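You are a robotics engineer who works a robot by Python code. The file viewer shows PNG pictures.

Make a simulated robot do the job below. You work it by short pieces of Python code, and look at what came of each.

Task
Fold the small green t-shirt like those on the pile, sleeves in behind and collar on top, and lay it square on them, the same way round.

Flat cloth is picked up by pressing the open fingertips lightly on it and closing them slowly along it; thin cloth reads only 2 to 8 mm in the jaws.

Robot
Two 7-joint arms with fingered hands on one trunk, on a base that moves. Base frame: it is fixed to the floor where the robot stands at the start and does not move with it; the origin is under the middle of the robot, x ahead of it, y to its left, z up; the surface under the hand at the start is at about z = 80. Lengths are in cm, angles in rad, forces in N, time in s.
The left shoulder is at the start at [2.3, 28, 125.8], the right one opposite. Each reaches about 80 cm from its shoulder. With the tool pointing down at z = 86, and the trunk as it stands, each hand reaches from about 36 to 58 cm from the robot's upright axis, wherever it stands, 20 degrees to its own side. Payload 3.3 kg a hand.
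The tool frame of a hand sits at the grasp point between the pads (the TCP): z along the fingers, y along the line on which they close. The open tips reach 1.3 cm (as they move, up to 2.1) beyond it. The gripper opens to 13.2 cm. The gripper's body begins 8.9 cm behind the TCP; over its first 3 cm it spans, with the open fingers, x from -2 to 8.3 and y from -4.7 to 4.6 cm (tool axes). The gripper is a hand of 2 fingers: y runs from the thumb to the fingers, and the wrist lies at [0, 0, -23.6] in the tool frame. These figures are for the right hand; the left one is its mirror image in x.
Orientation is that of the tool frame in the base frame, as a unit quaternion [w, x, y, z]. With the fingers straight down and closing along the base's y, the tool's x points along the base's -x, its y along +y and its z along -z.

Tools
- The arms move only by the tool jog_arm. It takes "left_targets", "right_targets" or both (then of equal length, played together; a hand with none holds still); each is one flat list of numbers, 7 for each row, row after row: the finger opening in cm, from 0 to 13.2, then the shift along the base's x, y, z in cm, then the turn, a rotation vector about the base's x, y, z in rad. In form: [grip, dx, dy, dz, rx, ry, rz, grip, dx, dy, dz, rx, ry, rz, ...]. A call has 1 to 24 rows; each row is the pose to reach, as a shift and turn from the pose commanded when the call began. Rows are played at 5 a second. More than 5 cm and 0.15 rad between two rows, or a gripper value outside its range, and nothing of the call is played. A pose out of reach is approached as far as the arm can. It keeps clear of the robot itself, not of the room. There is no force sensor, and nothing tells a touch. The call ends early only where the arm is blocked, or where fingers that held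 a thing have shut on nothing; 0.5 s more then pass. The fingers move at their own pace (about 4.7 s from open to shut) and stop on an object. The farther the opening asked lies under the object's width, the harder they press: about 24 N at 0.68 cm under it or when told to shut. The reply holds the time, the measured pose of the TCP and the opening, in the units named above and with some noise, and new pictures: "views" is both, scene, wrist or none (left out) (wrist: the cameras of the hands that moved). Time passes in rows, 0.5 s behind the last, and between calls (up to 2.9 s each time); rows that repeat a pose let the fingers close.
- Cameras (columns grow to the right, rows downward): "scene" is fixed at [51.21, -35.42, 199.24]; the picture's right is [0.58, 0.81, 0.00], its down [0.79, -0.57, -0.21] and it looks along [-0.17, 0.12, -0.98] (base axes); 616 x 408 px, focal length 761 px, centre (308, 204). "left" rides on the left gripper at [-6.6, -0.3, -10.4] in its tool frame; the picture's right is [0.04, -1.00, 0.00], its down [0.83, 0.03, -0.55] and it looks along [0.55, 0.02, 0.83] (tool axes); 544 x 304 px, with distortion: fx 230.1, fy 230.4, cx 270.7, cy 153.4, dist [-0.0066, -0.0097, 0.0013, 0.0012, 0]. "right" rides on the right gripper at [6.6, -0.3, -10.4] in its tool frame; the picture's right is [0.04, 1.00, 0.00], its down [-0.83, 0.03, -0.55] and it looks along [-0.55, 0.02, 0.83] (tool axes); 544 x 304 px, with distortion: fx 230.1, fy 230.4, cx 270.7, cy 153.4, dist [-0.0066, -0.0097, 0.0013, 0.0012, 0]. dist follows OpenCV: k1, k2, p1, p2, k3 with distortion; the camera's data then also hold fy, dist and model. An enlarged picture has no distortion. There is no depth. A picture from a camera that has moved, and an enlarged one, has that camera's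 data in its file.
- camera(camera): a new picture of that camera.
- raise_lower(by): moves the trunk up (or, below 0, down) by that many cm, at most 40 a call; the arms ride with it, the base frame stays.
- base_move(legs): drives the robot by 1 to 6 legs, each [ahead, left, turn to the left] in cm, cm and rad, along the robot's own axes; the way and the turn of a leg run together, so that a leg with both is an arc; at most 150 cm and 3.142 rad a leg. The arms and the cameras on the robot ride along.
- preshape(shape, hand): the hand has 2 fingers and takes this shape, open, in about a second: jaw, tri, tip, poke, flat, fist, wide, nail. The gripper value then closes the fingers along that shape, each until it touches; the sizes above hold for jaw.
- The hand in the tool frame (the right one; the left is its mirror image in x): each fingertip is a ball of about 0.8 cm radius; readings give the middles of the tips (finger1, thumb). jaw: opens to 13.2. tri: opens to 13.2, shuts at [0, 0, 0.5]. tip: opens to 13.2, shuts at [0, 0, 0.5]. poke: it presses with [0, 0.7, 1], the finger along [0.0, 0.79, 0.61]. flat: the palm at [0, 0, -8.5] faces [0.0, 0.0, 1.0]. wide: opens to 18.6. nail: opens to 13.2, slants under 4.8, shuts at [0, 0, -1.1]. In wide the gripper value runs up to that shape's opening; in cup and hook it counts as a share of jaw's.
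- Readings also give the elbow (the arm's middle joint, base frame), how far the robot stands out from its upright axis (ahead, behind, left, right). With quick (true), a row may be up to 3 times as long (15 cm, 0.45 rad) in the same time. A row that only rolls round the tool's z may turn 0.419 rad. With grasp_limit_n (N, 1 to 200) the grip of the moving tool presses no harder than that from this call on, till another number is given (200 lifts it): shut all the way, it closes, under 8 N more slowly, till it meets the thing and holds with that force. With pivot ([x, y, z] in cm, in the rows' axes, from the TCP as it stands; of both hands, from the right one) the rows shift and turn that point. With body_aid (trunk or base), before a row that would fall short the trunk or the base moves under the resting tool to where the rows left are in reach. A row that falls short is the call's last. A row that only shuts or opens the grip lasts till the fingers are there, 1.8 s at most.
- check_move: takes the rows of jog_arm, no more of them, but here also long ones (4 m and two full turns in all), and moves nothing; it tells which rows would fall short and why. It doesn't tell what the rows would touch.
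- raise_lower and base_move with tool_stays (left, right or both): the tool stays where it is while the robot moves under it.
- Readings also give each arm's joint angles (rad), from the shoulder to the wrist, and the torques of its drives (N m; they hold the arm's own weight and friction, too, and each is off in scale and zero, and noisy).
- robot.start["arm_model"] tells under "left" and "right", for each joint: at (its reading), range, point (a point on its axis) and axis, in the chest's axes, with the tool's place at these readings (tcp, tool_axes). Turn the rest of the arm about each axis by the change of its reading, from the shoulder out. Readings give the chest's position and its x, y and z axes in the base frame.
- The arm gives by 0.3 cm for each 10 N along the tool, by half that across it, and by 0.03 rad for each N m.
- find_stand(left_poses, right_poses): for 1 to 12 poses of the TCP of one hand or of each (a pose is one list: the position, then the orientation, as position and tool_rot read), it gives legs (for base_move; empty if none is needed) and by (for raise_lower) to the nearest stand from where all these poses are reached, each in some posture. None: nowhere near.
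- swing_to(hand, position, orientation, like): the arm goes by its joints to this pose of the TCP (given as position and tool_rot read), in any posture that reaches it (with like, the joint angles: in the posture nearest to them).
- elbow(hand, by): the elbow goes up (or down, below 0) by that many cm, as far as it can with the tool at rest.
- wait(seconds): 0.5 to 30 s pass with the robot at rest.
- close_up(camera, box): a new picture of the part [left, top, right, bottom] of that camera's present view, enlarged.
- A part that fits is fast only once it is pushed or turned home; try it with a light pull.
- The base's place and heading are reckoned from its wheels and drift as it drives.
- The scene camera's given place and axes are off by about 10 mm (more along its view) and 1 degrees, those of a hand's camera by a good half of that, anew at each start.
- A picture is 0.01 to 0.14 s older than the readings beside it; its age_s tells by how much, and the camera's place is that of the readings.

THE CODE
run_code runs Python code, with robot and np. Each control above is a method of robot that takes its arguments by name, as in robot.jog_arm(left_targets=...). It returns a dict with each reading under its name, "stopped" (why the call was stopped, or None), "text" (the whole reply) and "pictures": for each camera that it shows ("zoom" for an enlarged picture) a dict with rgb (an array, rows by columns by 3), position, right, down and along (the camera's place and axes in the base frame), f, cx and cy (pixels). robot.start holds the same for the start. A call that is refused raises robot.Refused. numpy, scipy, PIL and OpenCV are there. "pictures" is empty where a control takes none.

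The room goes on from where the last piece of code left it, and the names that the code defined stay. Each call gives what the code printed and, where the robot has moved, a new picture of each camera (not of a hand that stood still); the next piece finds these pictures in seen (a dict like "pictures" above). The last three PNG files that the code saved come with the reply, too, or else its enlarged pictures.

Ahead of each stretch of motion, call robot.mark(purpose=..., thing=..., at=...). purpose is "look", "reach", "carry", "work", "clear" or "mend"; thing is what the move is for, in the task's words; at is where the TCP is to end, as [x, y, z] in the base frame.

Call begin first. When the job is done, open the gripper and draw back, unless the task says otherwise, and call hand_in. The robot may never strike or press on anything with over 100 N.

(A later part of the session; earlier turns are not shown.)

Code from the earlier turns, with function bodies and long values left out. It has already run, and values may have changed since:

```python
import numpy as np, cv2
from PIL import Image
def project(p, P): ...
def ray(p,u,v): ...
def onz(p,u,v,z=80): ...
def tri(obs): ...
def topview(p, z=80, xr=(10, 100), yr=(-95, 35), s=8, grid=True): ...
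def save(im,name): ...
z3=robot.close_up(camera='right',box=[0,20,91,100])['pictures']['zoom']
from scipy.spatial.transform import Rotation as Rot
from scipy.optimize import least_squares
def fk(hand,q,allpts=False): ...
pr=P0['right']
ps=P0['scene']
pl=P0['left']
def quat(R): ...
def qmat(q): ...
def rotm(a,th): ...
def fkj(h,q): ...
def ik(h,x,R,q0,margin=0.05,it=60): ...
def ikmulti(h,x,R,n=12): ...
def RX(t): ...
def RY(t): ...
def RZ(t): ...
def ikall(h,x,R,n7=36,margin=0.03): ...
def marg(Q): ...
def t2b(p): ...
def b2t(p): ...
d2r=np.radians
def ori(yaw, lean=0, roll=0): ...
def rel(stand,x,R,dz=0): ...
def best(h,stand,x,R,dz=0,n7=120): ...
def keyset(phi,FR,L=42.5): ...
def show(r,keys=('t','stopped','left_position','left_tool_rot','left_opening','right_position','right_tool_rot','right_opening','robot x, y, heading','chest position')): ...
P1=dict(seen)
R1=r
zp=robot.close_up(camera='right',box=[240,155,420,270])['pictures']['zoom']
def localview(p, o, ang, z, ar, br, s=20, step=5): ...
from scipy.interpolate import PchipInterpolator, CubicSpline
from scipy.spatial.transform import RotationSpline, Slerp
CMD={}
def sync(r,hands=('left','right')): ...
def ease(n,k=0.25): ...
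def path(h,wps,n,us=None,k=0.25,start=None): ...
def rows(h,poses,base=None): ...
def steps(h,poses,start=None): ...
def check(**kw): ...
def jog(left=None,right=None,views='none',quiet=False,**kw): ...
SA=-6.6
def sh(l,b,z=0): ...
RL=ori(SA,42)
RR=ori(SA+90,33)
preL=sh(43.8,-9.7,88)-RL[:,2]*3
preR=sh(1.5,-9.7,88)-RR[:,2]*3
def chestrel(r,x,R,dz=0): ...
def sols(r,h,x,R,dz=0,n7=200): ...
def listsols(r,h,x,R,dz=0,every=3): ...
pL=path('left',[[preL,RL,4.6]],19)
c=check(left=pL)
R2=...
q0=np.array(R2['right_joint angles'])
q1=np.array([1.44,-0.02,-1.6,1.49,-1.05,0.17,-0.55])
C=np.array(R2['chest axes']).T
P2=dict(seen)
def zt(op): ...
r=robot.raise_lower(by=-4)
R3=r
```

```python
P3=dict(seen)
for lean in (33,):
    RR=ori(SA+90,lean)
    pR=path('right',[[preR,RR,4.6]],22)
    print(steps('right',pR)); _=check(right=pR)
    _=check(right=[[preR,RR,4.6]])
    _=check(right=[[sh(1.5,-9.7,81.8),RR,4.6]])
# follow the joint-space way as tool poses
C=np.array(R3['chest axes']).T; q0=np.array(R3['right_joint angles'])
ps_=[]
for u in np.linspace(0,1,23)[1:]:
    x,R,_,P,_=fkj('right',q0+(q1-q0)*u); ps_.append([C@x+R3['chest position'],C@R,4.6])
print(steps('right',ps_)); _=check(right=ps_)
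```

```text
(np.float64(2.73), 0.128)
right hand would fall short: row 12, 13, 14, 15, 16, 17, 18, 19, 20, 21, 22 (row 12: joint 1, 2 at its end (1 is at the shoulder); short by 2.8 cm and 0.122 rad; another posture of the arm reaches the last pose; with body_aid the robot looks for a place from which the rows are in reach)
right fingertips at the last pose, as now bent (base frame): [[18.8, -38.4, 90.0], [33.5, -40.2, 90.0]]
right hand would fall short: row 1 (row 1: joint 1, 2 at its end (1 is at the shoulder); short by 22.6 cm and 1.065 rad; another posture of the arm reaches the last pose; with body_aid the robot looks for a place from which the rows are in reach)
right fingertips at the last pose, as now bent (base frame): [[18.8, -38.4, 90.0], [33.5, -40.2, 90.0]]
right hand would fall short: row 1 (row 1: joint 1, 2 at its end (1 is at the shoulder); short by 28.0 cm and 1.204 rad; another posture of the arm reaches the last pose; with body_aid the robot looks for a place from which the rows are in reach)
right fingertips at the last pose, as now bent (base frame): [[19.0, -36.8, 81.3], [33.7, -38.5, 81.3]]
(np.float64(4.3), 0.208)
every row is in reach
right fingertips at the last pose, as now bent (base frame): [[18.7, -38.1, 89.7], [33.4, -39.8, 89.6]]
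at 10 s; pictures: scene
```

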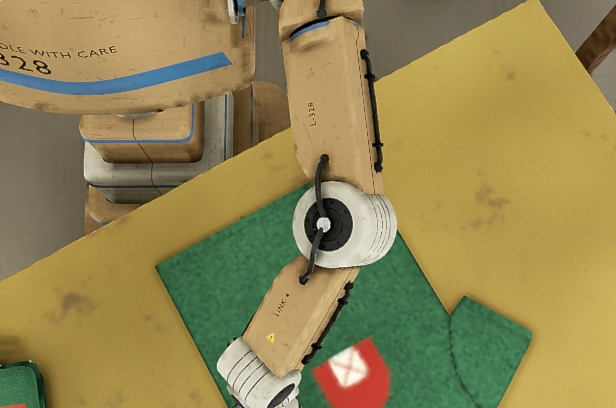

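```python
def resample(h,dense,n,k=0.12,start=None):
    W=[start if start is not None else CMD[h]]+dense
    P=np.array([w[0] for w in W]); Rs=Rot.from_matrix([w[1] for w in W]); G=np.array([w[2] for w in W],float)
    d=np.maximum(np.linalg.norm(np.diff(P,axis=0),axis=1),33*(Rs[1:]*Rs[:-1].inv()).magnitude())+1e-4
    us=np.r_[0,np.cumsum(d)]/d.sum(); us[-1]=1; u=np.clip(ease(n,k),0,1)
    Rr=Slerp(us,Rs)(u).as_matrix()
    return [[np.array([np.interp(x,us,P[:,j]) for j in range(3)]),Rr[i],float(np.interp(x,us,G))] for i,x in enumerate(u)]
direct=path('right',[[preR,RR,4.6]],22,k=0)
cands={}
for w in (0.3,0.45,0.6,0.8):
    dense=[]
    for i,(a,b) in enumerate(zip(direct,ps_)):
        ww=w*(1 if i<19 else (21-i)/3)
        dense.append([a[0]*(1-ww)+b[0]*ww, (Rot.from_rotvec(ww*Rot.from_matrix(b[1]@a[1].T).as_rotvec())).as_matrix()@a[1], a[2]])
    p=resample('right',dense,24); cands[w]=p
    print(w,steps('right',p),min(x[0][2] for x in p)); _=check(right=p)
```

```text
0.3 (np.float64(2.61), 0.104) 90.51601170383627
right hand would fall short: row 14, 15, 16, 17, 18, 19, 20, 21, 22, 23, 24 (row 14: joint 1, 2 at its end (1 is at the shoulder); short by 1.8 cm and 0.07 rad; another posture of the arm reaches the last pose; with body_aid the robot looks for a place from which the rows are in reach)
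right fingertips at the last pose, as now bent (base frame): [[18.8, -38.4, 90.0], [33.5, -40.2, 90.0]]
0.45 (np.float64(2.93), 0.108) 90.51601170383627
right hand would fall short: row 14, 15, 16, 17, 18, 19, 20, 21, 22, 23, 24 (row 14: joint 1, 2 at its end (1 is at the shoulder); short by 2.4 cm and 0.087 rad; another posture of the arm reaches the last pose; with body_aid the robot looks for a place from which the rows are in reach)
right fingertips at the last pose, as now bent (base frame): [[18.8, -38.4, 90.0], [33.5, -40.2, 90.0]]
0.6 (np.float64(3.31), 0.114) 90.51601170383627
right hand would fall short: row 13, 14, 15, 16, 17, 18, 19, 20, 21, 22, 23, 24 (row 13: joint 1, 2 at its end (1 is at the shoulder); short by 0.7 cm and 0.017 rad; another posture of the arm reaches the last pose; with body_aid the robot looks for a place from which the rows are in reach)
right fingertips at the last pose, as now bent (base frame): [[18.8, -38.4, 90.0], [33.5, -40.2, 90.0]]
0.8 (np.float64(3.93), 0.124) 90.51601170383627
right hand would fall short: row 13, 14, 15, 16, 17, 18, 19, 20, 21, 22, 23, 24 (row 13: joint 1, 2 at its end (1 is at the shoulder); short by 3.1 cm and 0.105 rad; another posture of the arm reaches the last pose; with body_aid the robot looks for a place from which the rows are in reach)
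right fingertips at the last pose, as now bent (base frame): [[18.8, -38.4, 90.0], [33.5, -40.2, 90.0]]
at 10 s; pictures: scene
```

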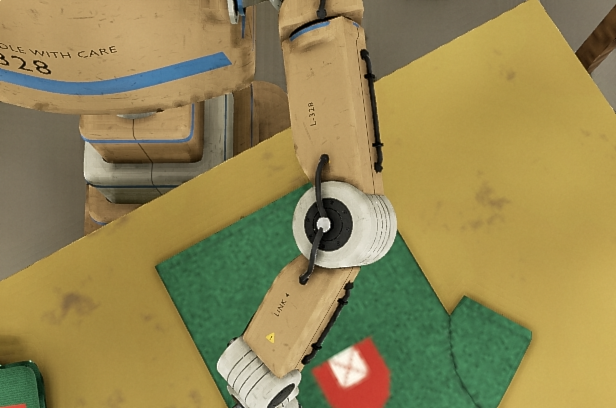

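```python
dense=[]
for u in np.linspace(0,1,61)[1:]:
    x,R,_,P,_=fkj('right',q0+(q1-q0)*u); dense.append([C@x+R3['chest position'],C@R,13.2-8.6*u])
dp=preR-dense[-1][0]; dR=Rot.from_matrix(RR@dense[-1][1].T).as_rotvec()
x,R,_,_,_=fkj('right',q0); dp0=CMD['right'][0]-(C@x+R3['chest position'])
for i,d in enumerate(dense):
    u=(i+1)/60; d[0]=d[0]+dp*u+dp0*(1-u); d[1]=Rot.from_rotvec(dR*u).as_matrix()@d[1]
pR=resample('right',dense,24,k=0.06); print(steps('right',pR)); c=check(right=pR)
for p in pR[::3]: print(p[0].round(1),p[1][:,2].round(2))
```

```text
(np.float64(4.21), 0.128)
every row is in reach
right fingertips at the last pose, as now bent (base frame): [[18.8, -38.4, 90.0], [33.5, -40.2, 90.0]]
[  0.6 -76.  100.9] [ 0.04  0.01 -1.  ]
[  1.5 -80.9  99.7] [ 0.36  0.13 -0.92]
[  7.6 -77.9  94.6] [ 0.59  0.34 -0.74]
[ 16.4 -69.2  92.4] [ 0.6   0.55 -0.58]
[ 22.6 -59.2  92.6] [ 0.48  0.7  -0.52]
[ 25.5 -50.4  93.1] [ 0.32  0.77 -0.56]
[ 26.3 -44.   92.6] [ 0.18  0.73 -0.66]
[ 26.2 -40.4  91.2] [ 0.08  0.61 -0.78]
at 10 s; pictures: scene
```

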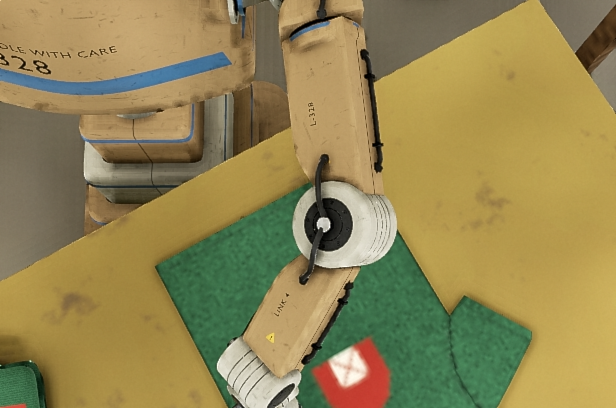

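```python
robot.mark(purpose='reach',thing='green t-shirt, hem',at=preR.round(1).tolist())
r=jog(right=pR); R4=r; show(r); print(r['right_elbow'])
```

```text
right pos [26.1, -39.59, 90.48] err [-0.09  0.04 -0.04] [ 0.002  0.002 -0.001] open 4.6 tips [[0.1, 3.18, 0.47], [0.03, -3.21, 0.49]] 
   q [1.332, -0.016, -1.424, 1.482, -1.22, 0.059, -0.625] tau [11.04, -0.46, 4.76, 1.77, 1.12, 0.33, 0.12]
t 16.2
stopped None
left_position [66.39, -42.49, 86.19]
left_tool_rot [0.356, 0.054, 0.933, -0.021]
left_opening 4.64
right_position [26.1, -39.59, 90.48]
right_tool_rot [0.212, -0.637, 0.716, 0.19]
right_opening 4.6
robot x, y, heading [-1.86, -30.69, -0.612]
chest position [-1.7, -31.41, 121.84]
[8.5, -68.9, 114.6]
at 16 s; pictures: scene, right
```

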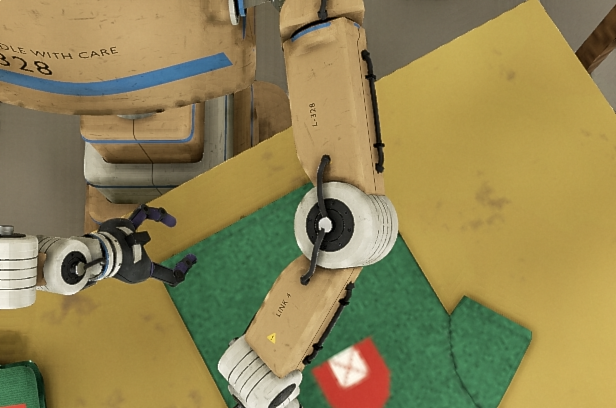

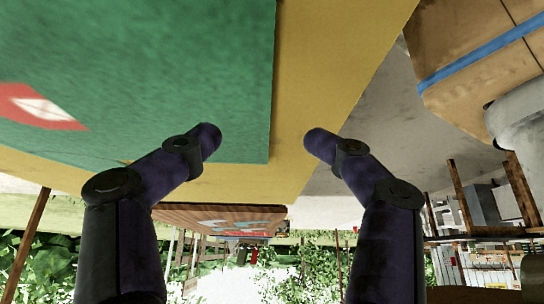

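```python
P4=dict(seen)
def tips(r,h):
    R=qmat(r[h+'_tool_rot']); return [np.array(r[h+'_position'])+R@np.array(t) for t in r[h+'_fingertips']]
def overlay(p,pts=(),balls=(),sc=2,crop=None):
    im=np.ascontiguousarray(np.array(Image.fromarray(p['rgb']).resize((p['rgb'].shape[1]*sc,p['rgb'].shape[0]*sc),Image.BICUBIC)))
    for X in pts:
        u,v=project(p,X); cv2.drawMarker(im,(int((u+.5)*sc),int((v+.5)*sc)),(255,0,255),cv2.MARKER_CROSS,10,1)
    for X in balls:
        u,v=project(p,X); d=(X-p['position'])@p['along']; cv2.circle(im,(int((u+.5)*sc),int((v+.5)*sc)),int(0.8*p['f']/d*sc),(255,255,0),1)
    if crop is not None: im=im[crop[1]*sc:crop[3]*sc,crop[0]*sc:crop[2]*sc]
    return im
rl=robot.close_up(camera='left',box=[60,40,460,264]); zL2=rl['pictures']['zoom']
rr=robot.close_up(camera='right',box=[150,70,400,210]); zR2=rr['pictures']['zoom']
save(overlay(zL2,balls=tips(R4,'left')),'oL.png'); save(overlay(zR2,balls=tips(R4,'right')),'oR.png')
save(overlay(P4['scene'],balls=tips(R4,'right'),sc=5,crop=(80,180,240,310)),'oS.png')
```

```text
at 16 s; pictures: oL.png, oR.png, oS.png
```

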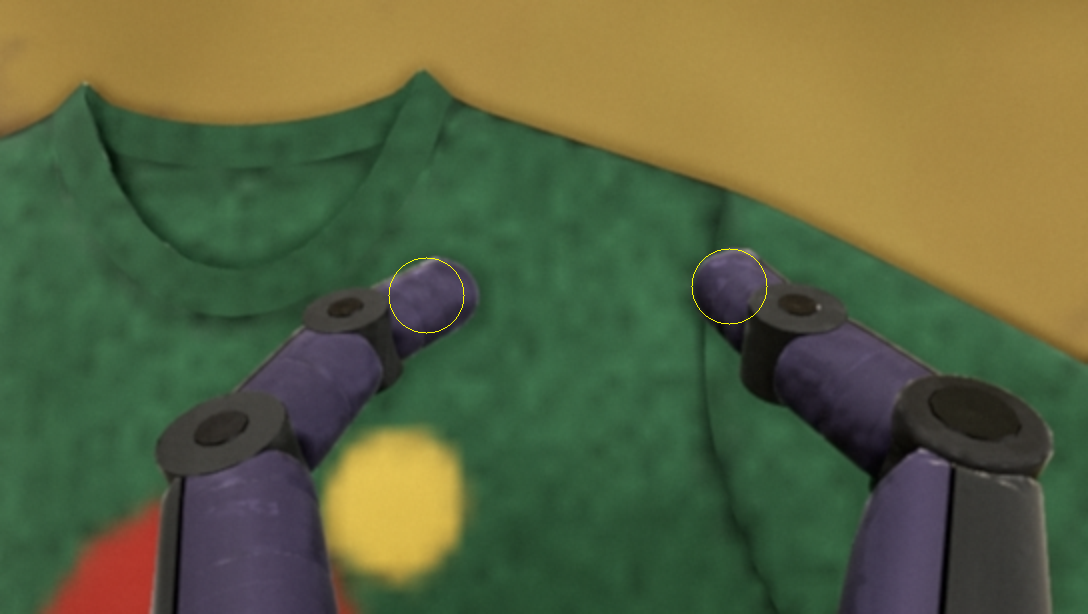

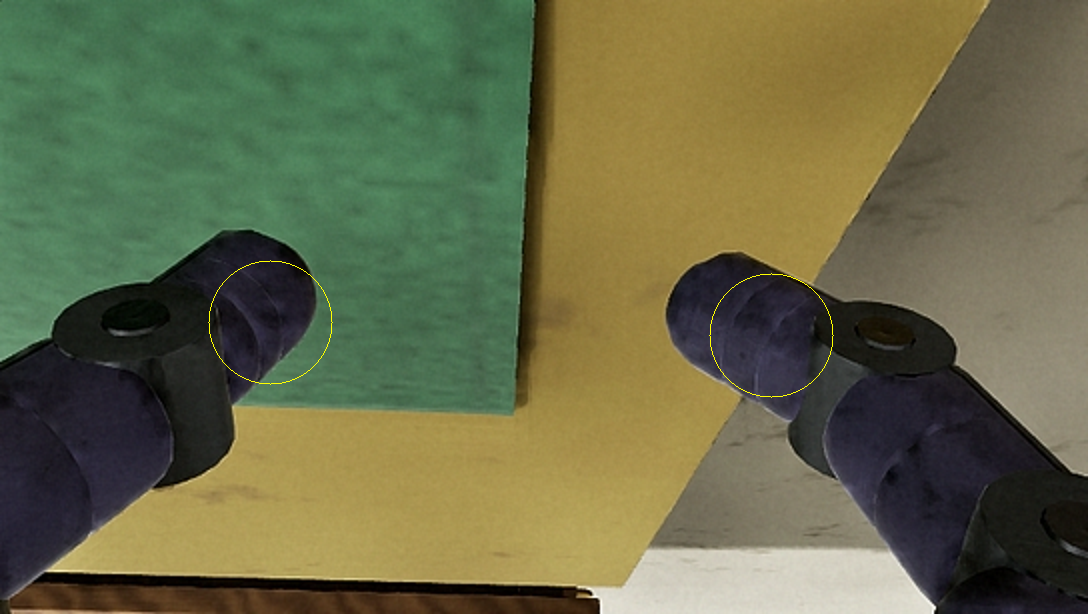

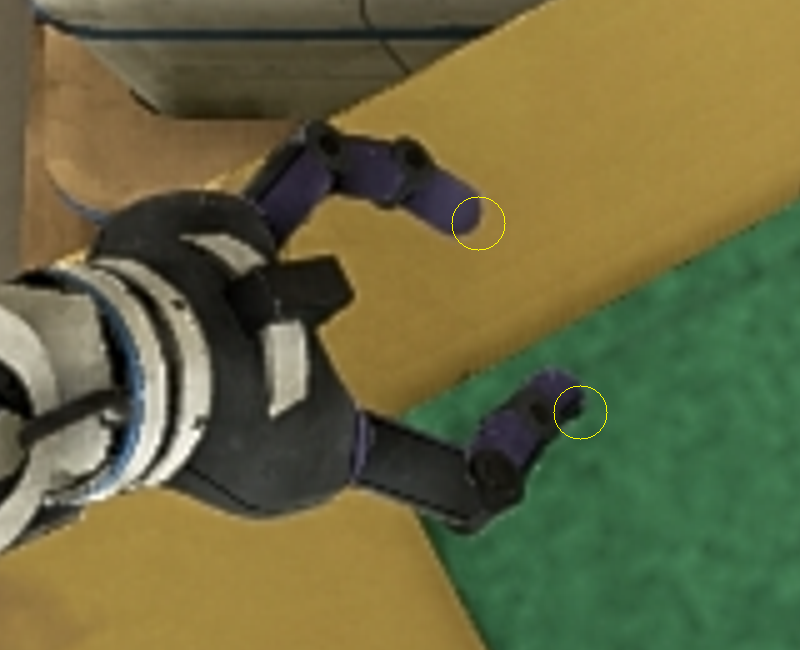

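```python
def refine(p,u,v,win=4):
    a=p['rgb'].astype(np.float32); g=(a[...,0]-a[...,1])/(a[...,0]+a[...,1]+1)
    c=np.array([[[u,v]]],np.float32)
    cv2.cornerSubPix(np.ascontiguousarray(cv2.GaussianBlur(g,(0,0),0.6)),c,(win,win),(-1,-1),(3,40,0.01))
    o=c[0,0]
    return (float(o[0]),float(o[1])) if np.hypot(o[0]-u,o[1]-v)<2.5 else (u,v)
V=[('right',0,pr,dict(hemR=(192,32.5),hemL=(437,73.5),apR=(195.5,189.5),slR=(177,182.5),stR=(153,212.5),nR=(246,253),nL=(290,257),apL=(365.5,209),sun=(255,219),pR=(262,186.5),pL=(313.5,191.5))),
 ('scene',0,ps,dict(hemR=(155.5,266.5),hemL=(354.5,158.5),apL=(450,315),pR=(311.5,371),pL=(370.5,337))),
 ('left',0,pl,dict(hemL=(309.5,46.5),hemR=(515,67.5),tc=(76,85.5))),
 ('left',1,P1['left'],dict(hemL=(93,138),hemR=(229,41.5),tc=(35,228))),
 ('right',1,P1['right'],dict(hemR=(512.5,87.5),stR=(456,239),slR=(484,207),apR=(501,206))),
 ('right',1,P3['right'],dict(hemR=(531,96),stR=(466,255),slR=(497,222),apR=(515,220))),
 ('left',1,P2['left'],dict(nL=(119,89),nR=(224,84),sun=(216,218))),
 ('left',1,P3['left'],dict(nL=(90,69),nR=(213,63),sun=(203,224))),
 ('right',1,P4['right'],dict(hemL=(267,163)))]
tiles=[]
OBS=[]
for cam,st,p,d in V:
    for k,(u,v) in d.items():
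        if k not in('sun','tc'): u,v=refine(p,u,v)
        OBS.append((cam,st,p,k,u,v))
        M=np.array([[1/6,0,u-10],[0,1/6,v-10]]); t=cv2.warpAffine(p['rgb'],M,(120,120),flags=cv2.INTER_CUBIC|cv2.WARP_INVERSE_MAP)
        cv2.drawMarker(t,(60,60),(255,0,255),cv2.MARKER_CROSS,8,1); cv2.putText(t,f'{len(OBS)-1} {k}',(2,12),0,0.4,(255,255,255),1); tiles.append(t)
while len(tiles)%10: tiles.append(np.zeros((120,120,3),np.uint8))
save(np.vstack([np.hstack(tiles[i:i+10]) for i in range(0,len(tiles),10)]),'tiles.png')
```

```text
at 16 s; pictures: tiles.png
```

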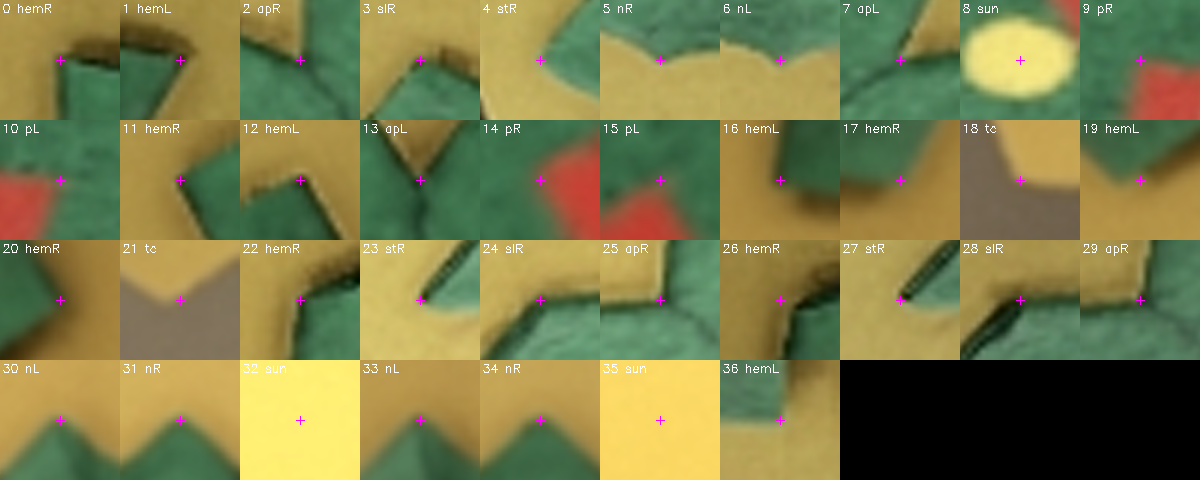

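```python
fix={19:(-3.3,0.7),21:(-2.7,0.6),26:(-1.3,0.6),1:(0.8,0),10:(-0.5,-0.8)}
O2=[]
for i,(cam,st,p,k,u,v) in enumerate(OBS):
    if i in fix: u+=fix[i][0]; v+=fix[i][1]
    if k=='sun':
        a=p['rgb'].astype(int); m=((a[...,0]>190)&(a[...,1]>170)).astype(np.uint8); n,lab,stt,cen=cv2.connectedComponentsWithStats(m); u,v=cen[lab[int(v),int(u)]]
    O2.append((cam,st,p,k,u,v))
s0=robot.start
TIP=[('left',1,zL2,tips(R4,'left'),[(219.7,147.7),(365.2,143.7)]),('right',1,zR2,tips(R4,'right'),[(126.7,145.7),(363.7,156.7)]),
     ('scene',1,P4['scene'],tips(R4,'right'),[(171,221.2),(191,258.4)]),
     ('right',0,pr,tips(s0,'right'),[(132,136),(391,146)]),('left',0,pl,tips(s0,'left'),[(147,151),(404,145)])]
def corr(p,c):
    B=np.array([p['right'],p['down'],p['along']]).T
    q=dict(p); q['position']=p['position']+B@c[:3]; B2=B@Rot.from_rotvec(c[3:]).as_matrix()
    q['right'],q['down'],q['along']=B2.T; return q
def drift(X,d,c=np.array([-1.9,-30.7,0])):  # world (start frame) -> present odometry frame
    return RZ(d[2])@(X-c)+c+np.array([d[0],d[1],0])
def undrift(X,d,c=np.array([-1.9,-30.7,0])): return RZ(-d[2])@(X-c-np.array([d[0],d[1],0]))+c
names=sorted(set(o[3] for o in O2))
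X0={k:np.mean([onz(o[2],o[4],o[5],80.3) for o in O2 if o[3]==k],0) for k in names}
def unpack(x): return dict(left=x[0:6],right=x[6:12],scene=x[12:18]),x[18:21],x[21],{k:x[22+3*i:25+3*i] for i,k in enumerate(names)}
def resid(x,verbose=False):
    cal,d,zs,X=unpack(x); out=[]
    for cam,st,p,k,u,v in O2:
        Y=drift(X[k],d) if st==1 else X[k]
        e=np.array(project(corr(p,cal[cam]),Y))-[u,v]; out+=list(e/0.8)
        if verbose: print(cam,st,k,e.round(1))
    for cam,st,p,T,px in TIP:
        pp=corr(p,cal[cam])
        T=[undrift(t,d) if cam=='scene' else t for t in T]
        pu=[np.array(project(pp,t)) for t in T]
        for uv in px:
            e=min((a-uv for a in pu),key=np.linalg.norm); sig=1.0 if cam=='scene' else 0.1*p['f']/12.5
            out+=list(e/sig)
            if verbose: print('tip',cam,e.round(1))
    for c,sg in (('left',.6),('right',.6),('scene',1)): out+=list(cal[c][:3]/(0.8*sg*np.array([1,1,2 if c=='scene' else 1])))+list(cal[c][3:]/(0.013*sg))
    out+=[d[0]/1,d[1]/1,d[2]/0.015]
    for k in names: out.append((X[k][2]-zs+(0.4 if k=='tc' else 0))/0.12)
    return np.array(out)
x0=np.r_[np.zeros(21),80.3,np.concatenate([X0[k] for k in names])]
sol=least_squares(resid,x0,loss='soft_l1'); CAL,DR,ZS,XF=unpack(sol.x)
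cov=np.linalg.inv(sol.jac.T@sol.jac)
print({k:v.round(3) for k,v in CAL.items()},DR.round(3),ZS,np.sqrt(cov[21,21])); resid(sol.x,True)
for k in names: print(k,XF[k].round(2),drift(XF[k],DR).round(2))
```

```text
{'left': array([-0.125, -0.033, -0.535,  0.008, -0.002, -0.01 ]), 'right': array([ 0.396,  0.275, -0.36 , -0.002,  0.003, -0.003]), 'scene': array([-0.004,  0.28 , -0.849, -0.001,  0.008,  0.002])} [-0.119 -0.244  0.005] 80.08738409630517 0.1835303435805772
right 0 hemR [-0.1 -0.4]
right 0 hemL [-1.2 -0.1]
right 0 apR [ 0.1 -0.1]
right 0 slR [ 0.3 -0. ]
right 0 stR [-0.1  0. ]
right 0 nR [0.3 0.3]
right 0 nL [-0.2  0.4]
right 0 apL [ 0.  -0.3]
right 0 sun [ 0.2 -0.4]
right 0 pR [-0.2  0.3]
right 0 pL [0.4 0.1]
scene 0 hemR [ 0.2 -0.1]
scene 0 hemL [ 0.2 -0.2]
scene 0 apL [0.1 0.1]
scene 0 pR [ 0.  -0.2]
scene 0 pL [-0.2  0.2]
left 0 hemL [-0.2  0.2]
left 0 hemR [-0.  -0.2]
left 0 tc [-0.  -0.2]
left 1 hemL [-0.4  0.2]
left 1 hemR [ 0.5 -0.5]
left 1 tc [0.2 0.2]
right 1 hemR [-0.4 -0.3]
right 1 stR [0.  0.2]
right 1 slR [ 0.3 -0.1]
right 1 apR [ 0.  -0.1]
right 1 hemR [3.  0.6]
right 1 stR [ 0.  -0.2]
right 1 slR [-0.9  0. ]
right 1 apR [-0.2  0.1]
left 1 nL [ 0.1 -0. ]
left 1 nR [ 0.1 -0.1]
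left 1 sun [ 0.2 -0.2]
left 1 nL [-0.2  0.1]
left 1 nR [0.  0.1]
left 1 sun [-0.1  0.1]
right 1 hemL [0.1 0.2]
tip left [-0.4  2.3]
tip left [-0.5  3.7]
tip right [-5.   3.6]
tip right [1.5 0. ]
tip scene [-0.3  0. ]
tip scene [-0.1  0.4]
tip right [ 0.8 -0.4]
tip right [ 0.2 -0.8]
tip left [-0.1 -1.6]
tip left [ 0.1 -1.4]
apL [ 58.35 -12.14  80.11] [ 58.13 -12.05  80.11]
apR [ 54.16 -48.77  80.1 ] [ 54.13 -48.71  80.1 ]
hemL [29.16 -9.15 80.09] [28.93 -9.23 80.09]
hemR [ 25.05 -45.23  80.04] [ 25.01 -45.33  80.04]
nL [ 77.49 -27.08  80.06] [ 77.35 -26.89  80.06]
nR [ 76.17 -38.5   80.08] [ 76.09 -38.32  80.08]
pL [ 53.57 -24.25  80.08] [ 53.41 -24.2   80.08]
pR [ 52.62 -34.64  80.07] [ 52.52 -34.59  80.07]
slR [ 52.45 -52.17  80.13] [ 52.45 -52.12  80.13]
stR [ 61.54 -59.36  80.08] [ 61.57 -59.26  80.08]
sun [ 62.42 -36.26  80.12] [ 62.33 -36.16  80.12]
tc [24.05 33.39 79.69] [23.58 33.29 79.69]
at 16 s; pictures: none, as the robot has not moved
```

```python
def cc(p,cam): return corr(p,CAL[cam])
def to_now(p):  # a stand-0 (or scene) picture, in the present odometry frame
    q=dict(p); q['position']=drift(p['position'],DR)
    for k in ('right','down','along'): q[k]=RZ(DR[2])@p[k]
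    return q
print(tri([(cc(zp,'right'),411,134),(to_now(cc(z3,'right')),31,272),(to_now(cc(ps,'scene')),25.7,403.3)]))
zp3=cc(P3['right'],'right')
ims=[localview(p,(32,-81),-117,85.2,(-18,18),(-16,16),s=14) for p in (cc(zp,'right'),zp3,to_now(cc(pr,'right')))]
save(np.hstack(ims),'pile_local.png')
SO=np.array([26.97,-27.28]); SA=-6.1
save(localview(cc(P2['left'],'left'),SO,SA,80.1,(30,54),(-30,15),s=22),'sh_local.png')
save(localview(cc(P4['right'],'right'),SO,SA,80.1,(-12,20),(-20,20),s=22),'hem_local.png')
```

```text
(array([ 32.25889684, -70.96331519,  85.94693105]), [np.float64(0.011783209836381035), np.float64(0.060650566580969276), np.float64(0.05800560438783338)])
at 16 s; pictures: pile_local.png, sh_local.png, hem_local.png
```

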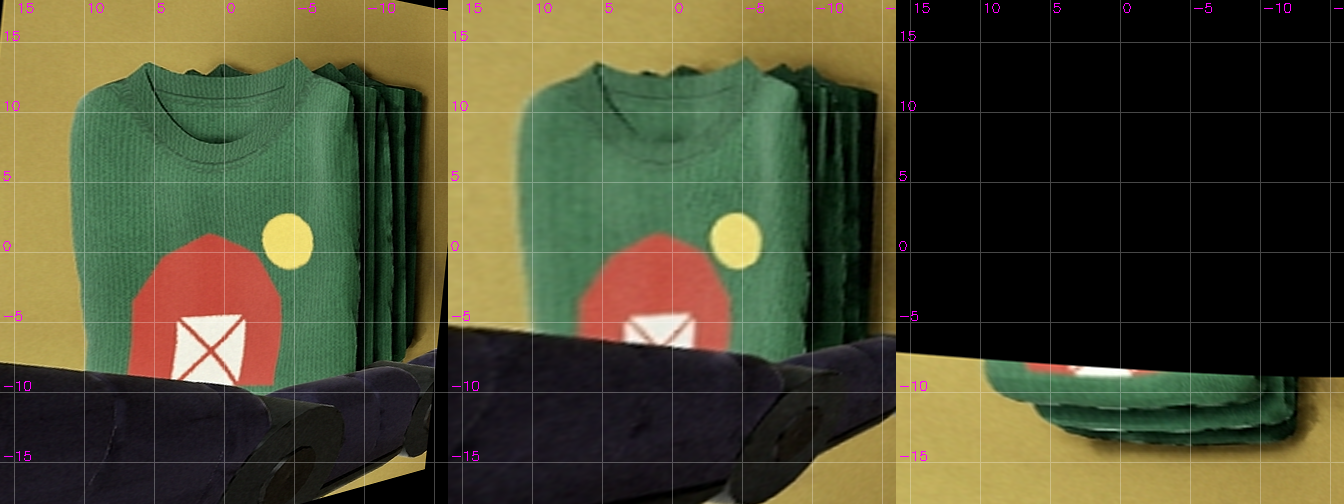

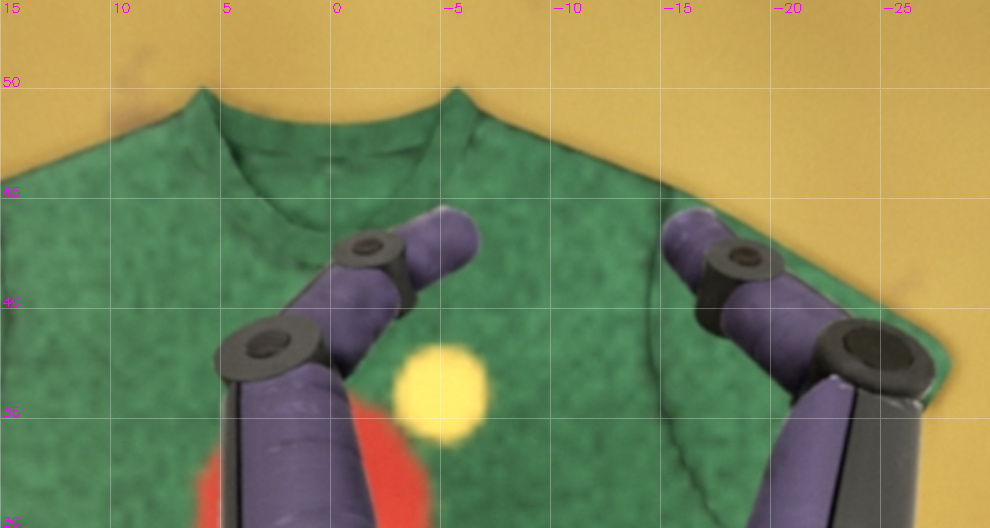

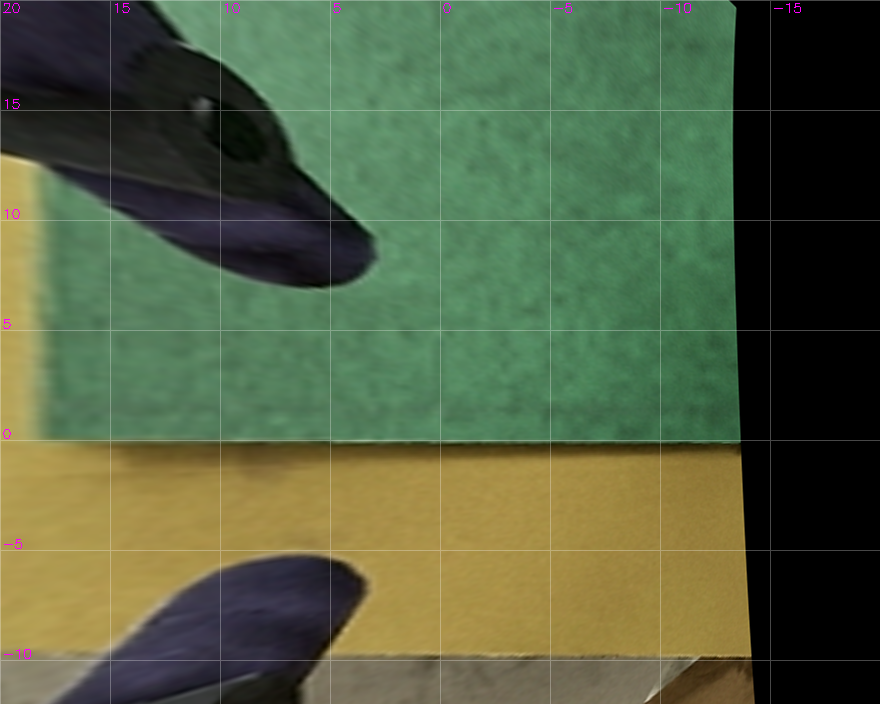

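```python
sync(R4,['left'])
RL=ori(SA,42); RR=ori(SA+90,33,-2.2)
def tcp(M,R): return np.array(M,float)-0.5*R[:,2]
ML=sh(44.8,-10,80.9); MR=sh(1.4,-10,80.75)
Z=np.array([0,0,1.])
gL=[tcp(ML+0.5*Z,RL),RL,4.6]; gR=[tcp(MR+0.5*Z,RR),RR,4.6]
CMD['left'][2]=4.6
pL=path('left',[[gL[0]+1.5*Z-0.3*np.array([1,0,0]),RL,4.6],gL],8); pR=path('right',[[gR[0]+2*Z,RR,4.6],gR],8)
c=check(left=pL+[[gL[0]-1.2*Z,RL,4.6]],right=pR+[[gR[0]-1.2*Z,RR,4.6]])
if 'would fall short' not in c['text']:
    robot.mark(purpose='reach',thing='green t-shirt, shoulder and hem',at=gL[0].round(1).tolist())
    r=jog(left=pL,right=pR); R5=r; show(r,('chest position',))
```

```text
every row is in reach
left fingertips at the last pose, as now bent (base frame): [[70.7, -38.9, 80.2], [70.1, -45.2, 80.2]]
right fingertips at the last pose, as now bent (base frame): [[24.1, -37.0, 79.9], [30.4, -37.6, 80.1]]
left pos [70.15, -41.97, 81.75] err [ 0.03 -0.02 -0.02] [0.001 0.002 0.004] open 4.64 tips [[0.01, 3.14, 0.53], [0.02, -3.19, 0.48]] 
   q [1.367, 0.103, -2.133, 0.525, -0.726, -0.295, -2.037] tau [17.38, 0.37, 1.55, -1.73, 0.47, -0.48, 0.07]
right pos [27.15, -37.55, 81.6] err [-0.1   0.09 -0.07] [ 0.004  0.003 -0.004] open 4.6 tips [[0.1, 3.18, 0.47], [0.03, -3.21, 0.49]] 
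   q [1.178, -0.098, -1.58, 1.264, -1.031, -0.012, -0.836] tau [10.74, -1.63, 4.36, 2.57, 0.88, 0.21, 0.13]
chest position [-1.69, -31.4, 121.84]
at 18 s; pictures: scene, right, left
```

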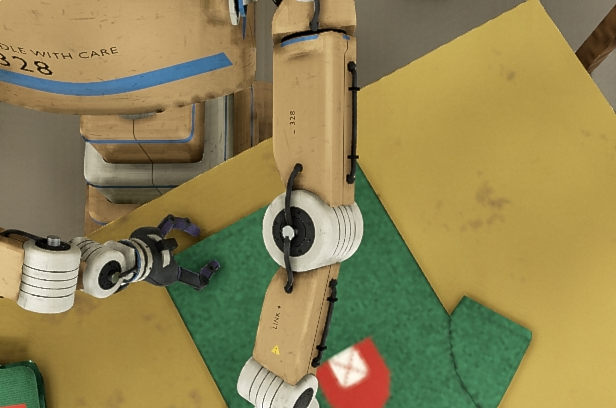

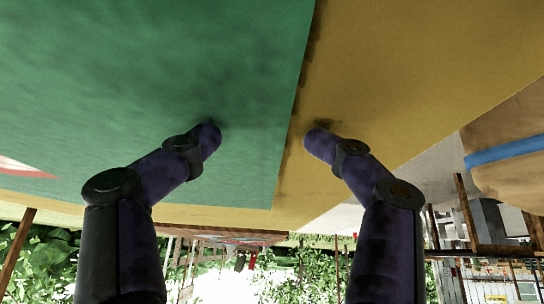

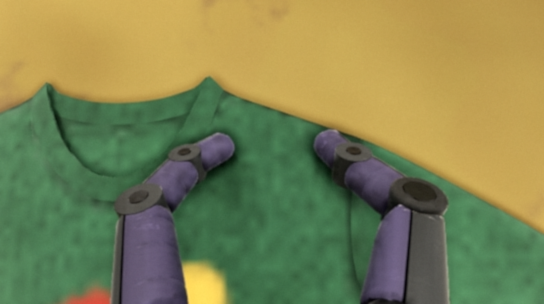

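```python
def force(r,r0,h):
    q=np.array(r[h+'_joint angles']); x,R,J,_,_=fkj(h,q); C=np.array(r['chest axes']).T
    dt=np.array(r[h+'_joint torques'])-np.array(r0[h+'_joint torques'])
    A=(J[:3].T/100); w=1/np.array([.5,.5,.3,.3,.1,.1,.1])
    F=np.linalg.lstsq(A*w[:,None],-dt*w,rcond=None)[0]
    return (C@F).round(1),dt.round(2)
def dn(h,d,n=2): 
    p,R,g=CMD[h]; return [[p-Z*d*(i+1)/n,R,g] for i in range(n)]
r=jog(left=dn('left',0.6),right=dn('right',0.6)); R6=r
for h in ('left','right'): print(h,force(R6,R5,h))
show(r,('chest position',))
```

```text
left pos [70.14, -41.98, 81.4] err [ 0.02 -0.03  0.23] [ 0.001 -0.004  0.002] open 4.67 tips [[-0.05, 3.25, 0.4], [0.02, -3.19, 0.48]] 
   q [1.349, 0.087, -2.136, 0.485, -0.714, -0.286, -2.049] tau [14.18, 0.35, 2.01, -1.08, 0.07, 0.14, 0.09]
right pos [27.1, -37.5, 81.48] err [-0.15  0.14  0.41] [ 0.009  0.01  -0.002] open 4.67 tips [[0.0, 2.99, 0.4], [0.03, -3.21, 0.49]] 
   q [1.176, -0.103, -1.581, 1.244, -1.028, 0.003, -0.845] tau [9.08, -0.7, 1.24, -0.78, -0.52, -1.71, 0.04]
left (array([-0.2,  0.1,  4.8]), array([-3.2 , -0.02,  0.46,  0.65, -0.4 ,  0.62,  0.02]))
right (array([-2.2,  2.5, 11.8]), array([-1.66,  0.93, -3.12, -3.35, -1.4 , -1.92, -0.09]))
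chest position [-1.79, -31.39, 121.86]
at 19 s; pictures: scene, left
```

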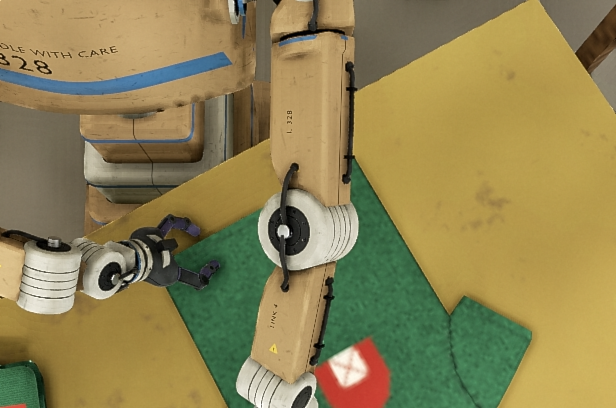

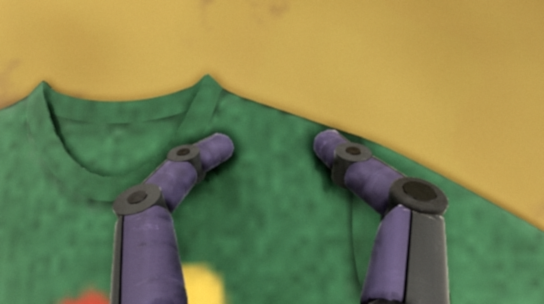

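```python
z=robot.close_up(camera='right',box=[170,90,370,202])['pictures']['zoom']
save(overlay(cc(z,'right'),balls=tips(R6,'right')),'oR.png')
print(np.round(tips(R6,'right'),2),np.round(tips(R6,'left'),2))
```

```text
[[ 24.16 -36.96  81.06]
 [ 30.33 -37.61  81.14]] [[ 70.78 -38.78  81.14]
 [ 70.11 -45.18  81.03]]
at 19 s; pictures: oR.png
```

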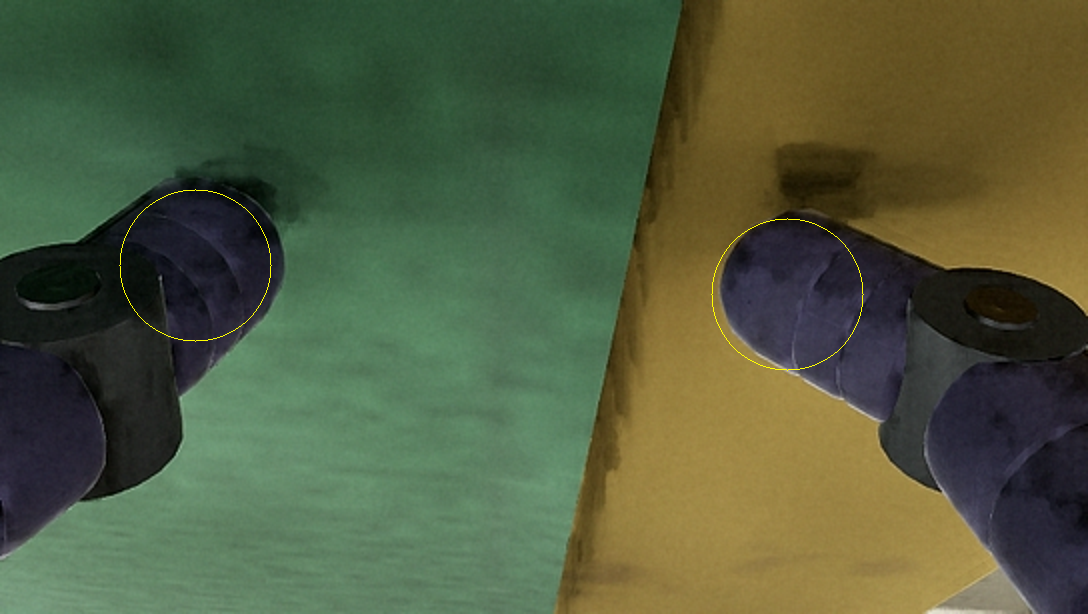

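```python
def samecam(src,dst):
    h,w=dst['rgb'].shape[:2]; U,Vv=np.meshgrid(np.arange(w),np.arange(h))
    x=(U-dst['cx'])/dst['f']; y=(Vv-dst['cy'])/dst['f']
    return cv2.remap(src['rgb'],(x*src['f']+src['cx']).astype(np.float32),(y*src['f']+src['cy']).astype(np.float32),cv2.INTER_CUBIC)
a=samecam(zR2,z); b=z['rgb']
def fm(im):
    i=im.astype(int); return ((i[...,2]>i[...,1])&(i.sum(-1)<400)).astype(np.uint8)
im=np.ascontiguousarray(np.array(Image.fromarray(b).resize((b.shape[1]*2,b.shape[0]*2),Image.BICUBIC)))
a2=np.array(Image.fromarray(a).resize((b.shape[1]*2,b.shape[0]*2),Image.BICUBIC))
cs,_=cv2.findContours(cv2.medianBlur(fm(a2),5),cv2.RETR_EXTERNAL,cv2.CHAIN_APPROX_NONE); cv2.drawContours(im,cs,-1,(255,0,0),1)
save(im,'cmp.png')
```

```text
at 19 s; pictures: cmp.png
```

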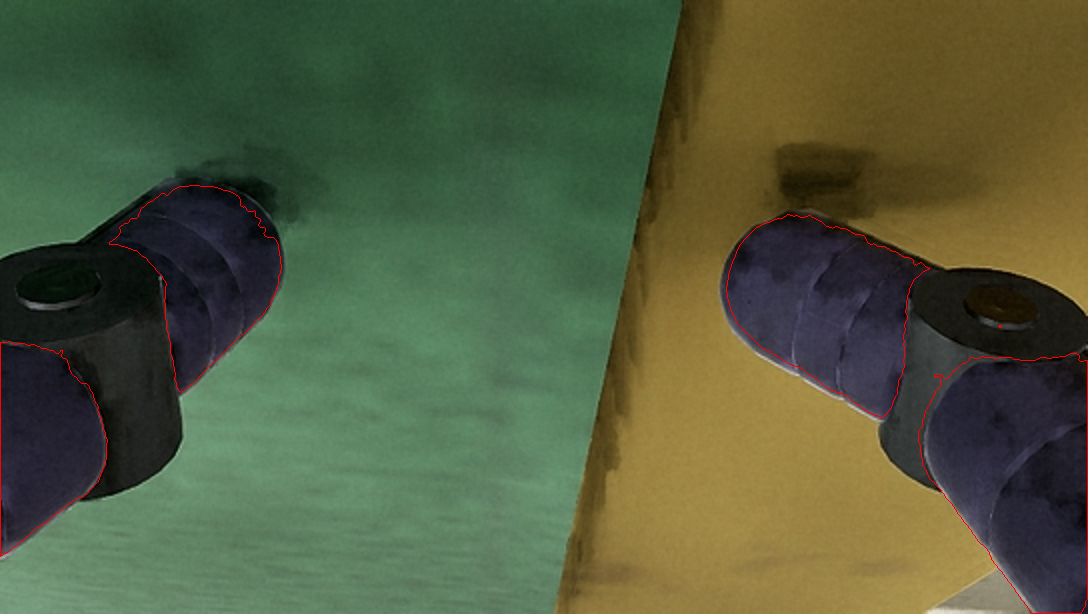

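```python
def closing(h,shift,ops,R1=None,dz=0):
    p,R,g=CMD[h]; out=[]
    for i,o in enumerate(ops):
        f=min(1,(g-max(o,0.6))/(g-0.6)); w=min(1,(i+1)/2)
        Ri=R if R1 is None else Rot.from_rotvec(w*Rot.from_matrix(R1@R.T).as_rotvec()).as_matrix()@R
        out.append([p+np.array(shift)*f+Z*dz*w,Ri,o])
    return out
ops=[4.6,4.2,3.8,3.4,3.0,2.6,2.2,1.8,1.4,0,0,0,0]
la=sh(1,0)-sh(0,0)
RR=ori(SA+90,33,-1.0)
robot.mark(purpose='reach',thing='green t-shirt, pinch shoulder and hem',at=CMD['left'][0].round(1).tolist())
r=jog(left=closing('left',[0,0,0],ops,dz=-0.03),right=closing('right',2.0*la,ops,RR,dz=0.1)); R7=r
for h in ('left','right'): print(h,force(R7,R5,h))
z=robot.close_up(camera='right',box=[170,70,370,182])['pictures']['zoom']
z=robot.close_up(camera='left',box=[170,70,370,202])['pictures']['zoom']
```

```text
left pos [70.14, -41.98, 81.25] err [ 0.02 -0.03  0.11] [-0.001 -0.004  0.001] open 1.18 tips [[-0.04, 0.48, 0.16], [-0.04, -1.01, 0.22]] 
   q [1.344, 0.086, -2.138, 0.48, -0.71, -0.286, -2.049] tau [15.09, 0.71, 1.85, -1.37, 0.09, -0.03, 0.04]
right pos [29.13, -37.74, 81.28] err [-0.11  0.11  0.11] [ 0.002 -0.004 -0.   ] open 1.29 tips [[-0.05, 0.78, 0.08], [-0.01, -0.91, 0.18]] 
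   q [1.204, -0.176, -1.604, 1.075, -1.03, 0.086, -0.906] tau [10.21, -1.67, 3.1, 0.66, 0.67, -0.35, 0.12]
left (array([-0.2, -0.3,  3.5]), array([-2.29,  0.34,  0.3 ,  0.36, -0.38,  0.45, -0.03]))
right (array([-1.3,  0.2,  4.6]), array([-0.53, -0.04, -1.26, -1.91, -0.21, -0.56, -0.01]))
at 23 s; pictures: scene, right, left, 051_zoom.png, 052_zoom.png
```

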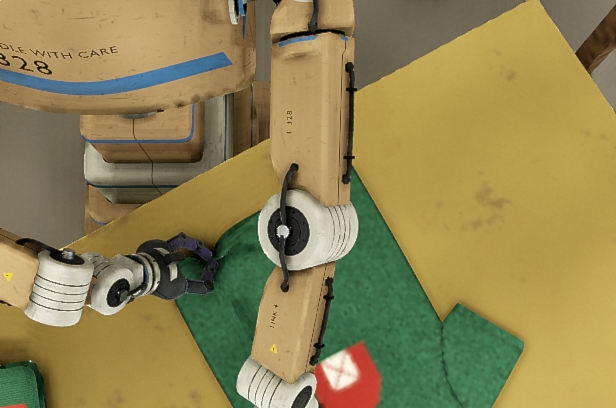

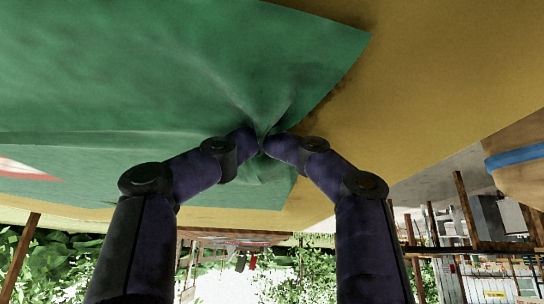

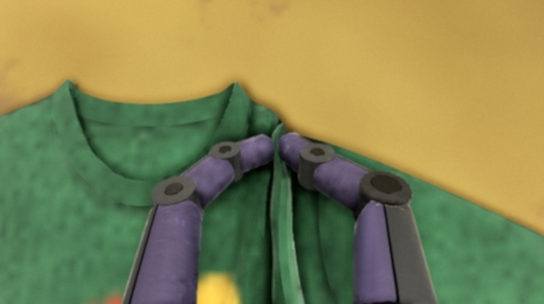

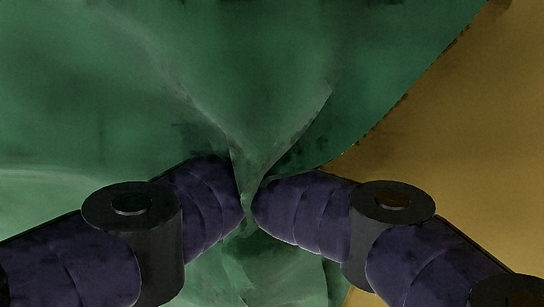

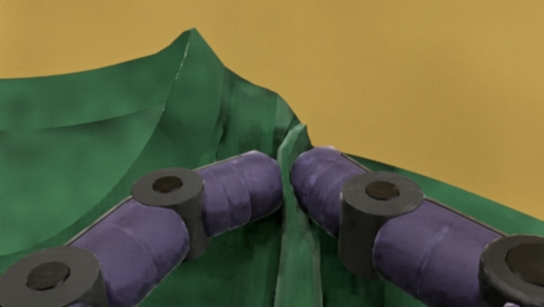

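```python
CMD['left'][2]=0; CMD['right'][2]=0
mL=np.array(R7['left_position'])+0.5*CMD['left'][1][:,2]; mR=np.array(R7['right_position'])+0.5*CMD['right'][1][:,2]
c0=(mL+mR)/2; D0=np.linalg.norm(mL-mR); psi0=np.degrees(np.arctan2(*(mL-mR)[1::-1])); print(c0,D0,psi0)
def dirv(deg): return np.array([np.cos(d2r(deg)),np.sin(d2r(deg)),0])
def ridge(c,psi,D,lL,rL,lR,rR=0,g=0):
    a=dirv(psi); RLk=ori(psi,lL,rL); RRk=ori(psi+90,lR,rR)
    return [tcp(np.array(c)+a*D/2,RLk),RLk,g],[tcp(np.array(c)-a*D/2,RRk),RRk,g]
def ridgepath(keys,n,k=0.2,us=None):
    K=np.array(keys,float)   # cx cy cz psi D lL rL lR rR
    if us is None:
        W=[ridge(x[:3],*x[3:]) for x in K]
        d=[max(max(np.linalg.norm(W[i+1][j][0]-W[i][j][0]),33*Rot.from_matrix(W[i+1][j][1]@W[i][j][1].T).magnitude()) for j in (0,1)) for i in range(len(K)-1)]
        us=np.r_[0,np.cumsum(d)]/np.sum(d)
    X=PchipInterpolator(us,K,axis=0)(np.clip(ease(n,k),0,1))
    W=[ridge(x[:3],*x[3:]) for x in X]
    return [w[0] for w in W],[w[1] for w in W]
A_=np.array(R7['robot x, y, heading']); print(A_, b2t([A_[0],A_[1],0]))
Bxy=t2b([1.5,-17,0]); Bh=-15-6.1; PSI=90+Bh; nB=dirv(Bh); dB=30.5
def emul(p,stand_from,stand_to):
    # the pose that stands to stand_to as p stands to stand_from
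    Rz=RZ(stand_to[2]-stand_from[2]); o1=np.array([*stand_from[:2],0]); o2=np.array([*stand_to[:2],0])
    return [Rz@(p[0]-o1)+o2,Rz@p[1],p[2]]
B_=np.array([Bxy[0],Bxy[1],d2r(Bh)])
def mg(r,h,p):
    Q=sols(r,h,p[0],p[1],n7=150)
    return round(float(np.minimum(marg(Q),Q[:,3]-0.25).max()),2) if len(Q) else -1
for D,zc,lL,rL,lR in [(72,122,0,-50,-40),(72,122,0,-60,-50),(72,122,-15,-60,-60),(52,106,0,-35,-35),(52,106,-15,-35,-35),(30.5,83,0,-25,-25),(30.5,83,-15,-25,-25),(30.5,83,-20,-30,-40),(30.5,83,0,-30,-40)]:
    l,rr=ridge(Bxy+nB*D+Z*zc,PSI,41.8,lL,rL,lR)
    print((D,zc,lL,rL,lR),'B',mg(R7,'left',emul(l,B_,A_)),mg(R7,'right',emul(rr,B_,A_)),'A',mg(R7,'left',l),mg(R7,'right',rr))
print(Bxy+nB*72)
```

```text
[ 49.81944286 -39.74277616  80.86957809] 41.555814080242676 -6.279822995081391
[ -1.86  -30.69   -0.612] [  1.73332751 -30.69741481   0.        ]
(72, 122, 0, -50, -40) B 0.4 -1 A 0.37 -1
(72, 122, 0, -60, -50) B 0.6 0.39 A 0.46 -1
(72, 122, -15, -60, -60) B 0.72 0.59 A 0.57 -1
(52, 106, 0, -35, -35) B 0.43 0.4 A 0.18 0.19
(52, 106, -15, -35, -35) B 0.53 0.4 A 0.31 0.19
(30.5, 83, 0, -25, -25) B 0.11 0.13 A -1 0.15
(30.5, 83, -15, -25, -25) B 0.1 0.13 A 0.05 0.15
(30.5, 83, -20, -30, -40) B 0.11 0.09 A 0.12 0.19
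(30.5, 83, 0, -30, -40) B 0.08 0.09 A -1 0.19
[ 66.67900795 -42.97867733   0.        ]
at 23 s; pictures: none, as the robot has not moved
```

```python
k0=[*c0,psi0,D0,42,0,33,-1]
k1=[c0[0],c0[1]+0.5,c0[2]+10,psi0+1,41.8,38,0,25,0]
k2=[53,-40,108,20,41.8,20,-15,0,0]
k3=[57.5,-41,122,48,41.8,0,-42,-35,0]
pL,pR=ridgepath([k0,k1,k2,k3],24)
print(steps('left',pL),steps('right',pR)); _=check(left=pL,right=pR)
print([mg(R7,'left',p) for p in pL[::3]],[mg(R7,'right',p) for p in pR[::3]])
l,rr=ridge(k3[:3],*k3[3:]); print(mg(R7,'left',emul(l,B_,A_)),mg(R7,'right',emul(rr,B_,A_)))
kt=[*(Bxy+nB*72)[:2],122,PSI,41.8,-10,-60,-55,0]; km=[*(Bxy+nB*46)[:2],103,PSI,41.8,-10,-40,-40,0]; ke=[*(Bxy+nB*30.5)[:2],83,PSI,41.8,-15,-28,-32,0]
qL,qR=ridgepath([k3,kt,km,ke],14)
_=check(left=pL[2::3]+[emul(p,B_,A_) for p in [l]+qL],right=pR[2::3]+[emul(p,B_,A_) for p in [rr]+qR])
```

```text
(np.float64(2.96), 0.102) (np.float64(3.14), 0.105)
right hand would fall short: row 8, 9, 10, 11, 12, 13, 14, 15, 16, 17, 18, 19, 20, 21, 22, 23, 24 (row 8: the arm would meet the robot's body; short by 2.2 cm and 0.052 rad; no clear posture reaches the last pose from here; it does with the base 7.1 cm ahead and 7.1 to the left; it does with the tool turned by [0.314, -0.279, 0.297] rad about the base axes; with body_aid the robot looks for a place from which the rows are in reach)
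left fingertips at the last pose, as now bent (base frame): [[71.0, -25.0, 121.8], [71.9, -25.8, 122.9]]
right fingertips at the last pose, as now bent (base frame): [[42.8, -56.8, 122.3], [43.9, -55.7, 122.2]]
[0.49, 0.59, 0.56, 0.46, 0.34, 0.29, 0.3, 0.34] [0.22, 0.2, 0.11, -1, -1, -1, -1, -1]
0.16 0.23
left hand would fall short: row 9 (row 9: joint 3 at its end (1 is at the shoulder); short by 1.2 cm and 0.017 rad; another posture of the arm reaches the last pose; with body_aid the robot looks for a place from which the rows are in reach)
right hand would fall short: row 3, 4, 5, 6, 7, 8, 9 (row 3: the arm would meet the robot's body; short by 5.1 cm and 0.14 rad; another posture of the arm reaches the last pose; with body_aid the robot looks for a place from which the rows are in reach)
left fingertips at the last pose, as now bent (base frame): [[34.6, -30.7, 83.0], [35.7, -31.5, 83.7]]
right fingertips at the last pose, as now bent (base frame): [[10.4, -65.7, 83.3], [11.4, -64.4, 83.2]]
at 28 s; pictures: scene
```

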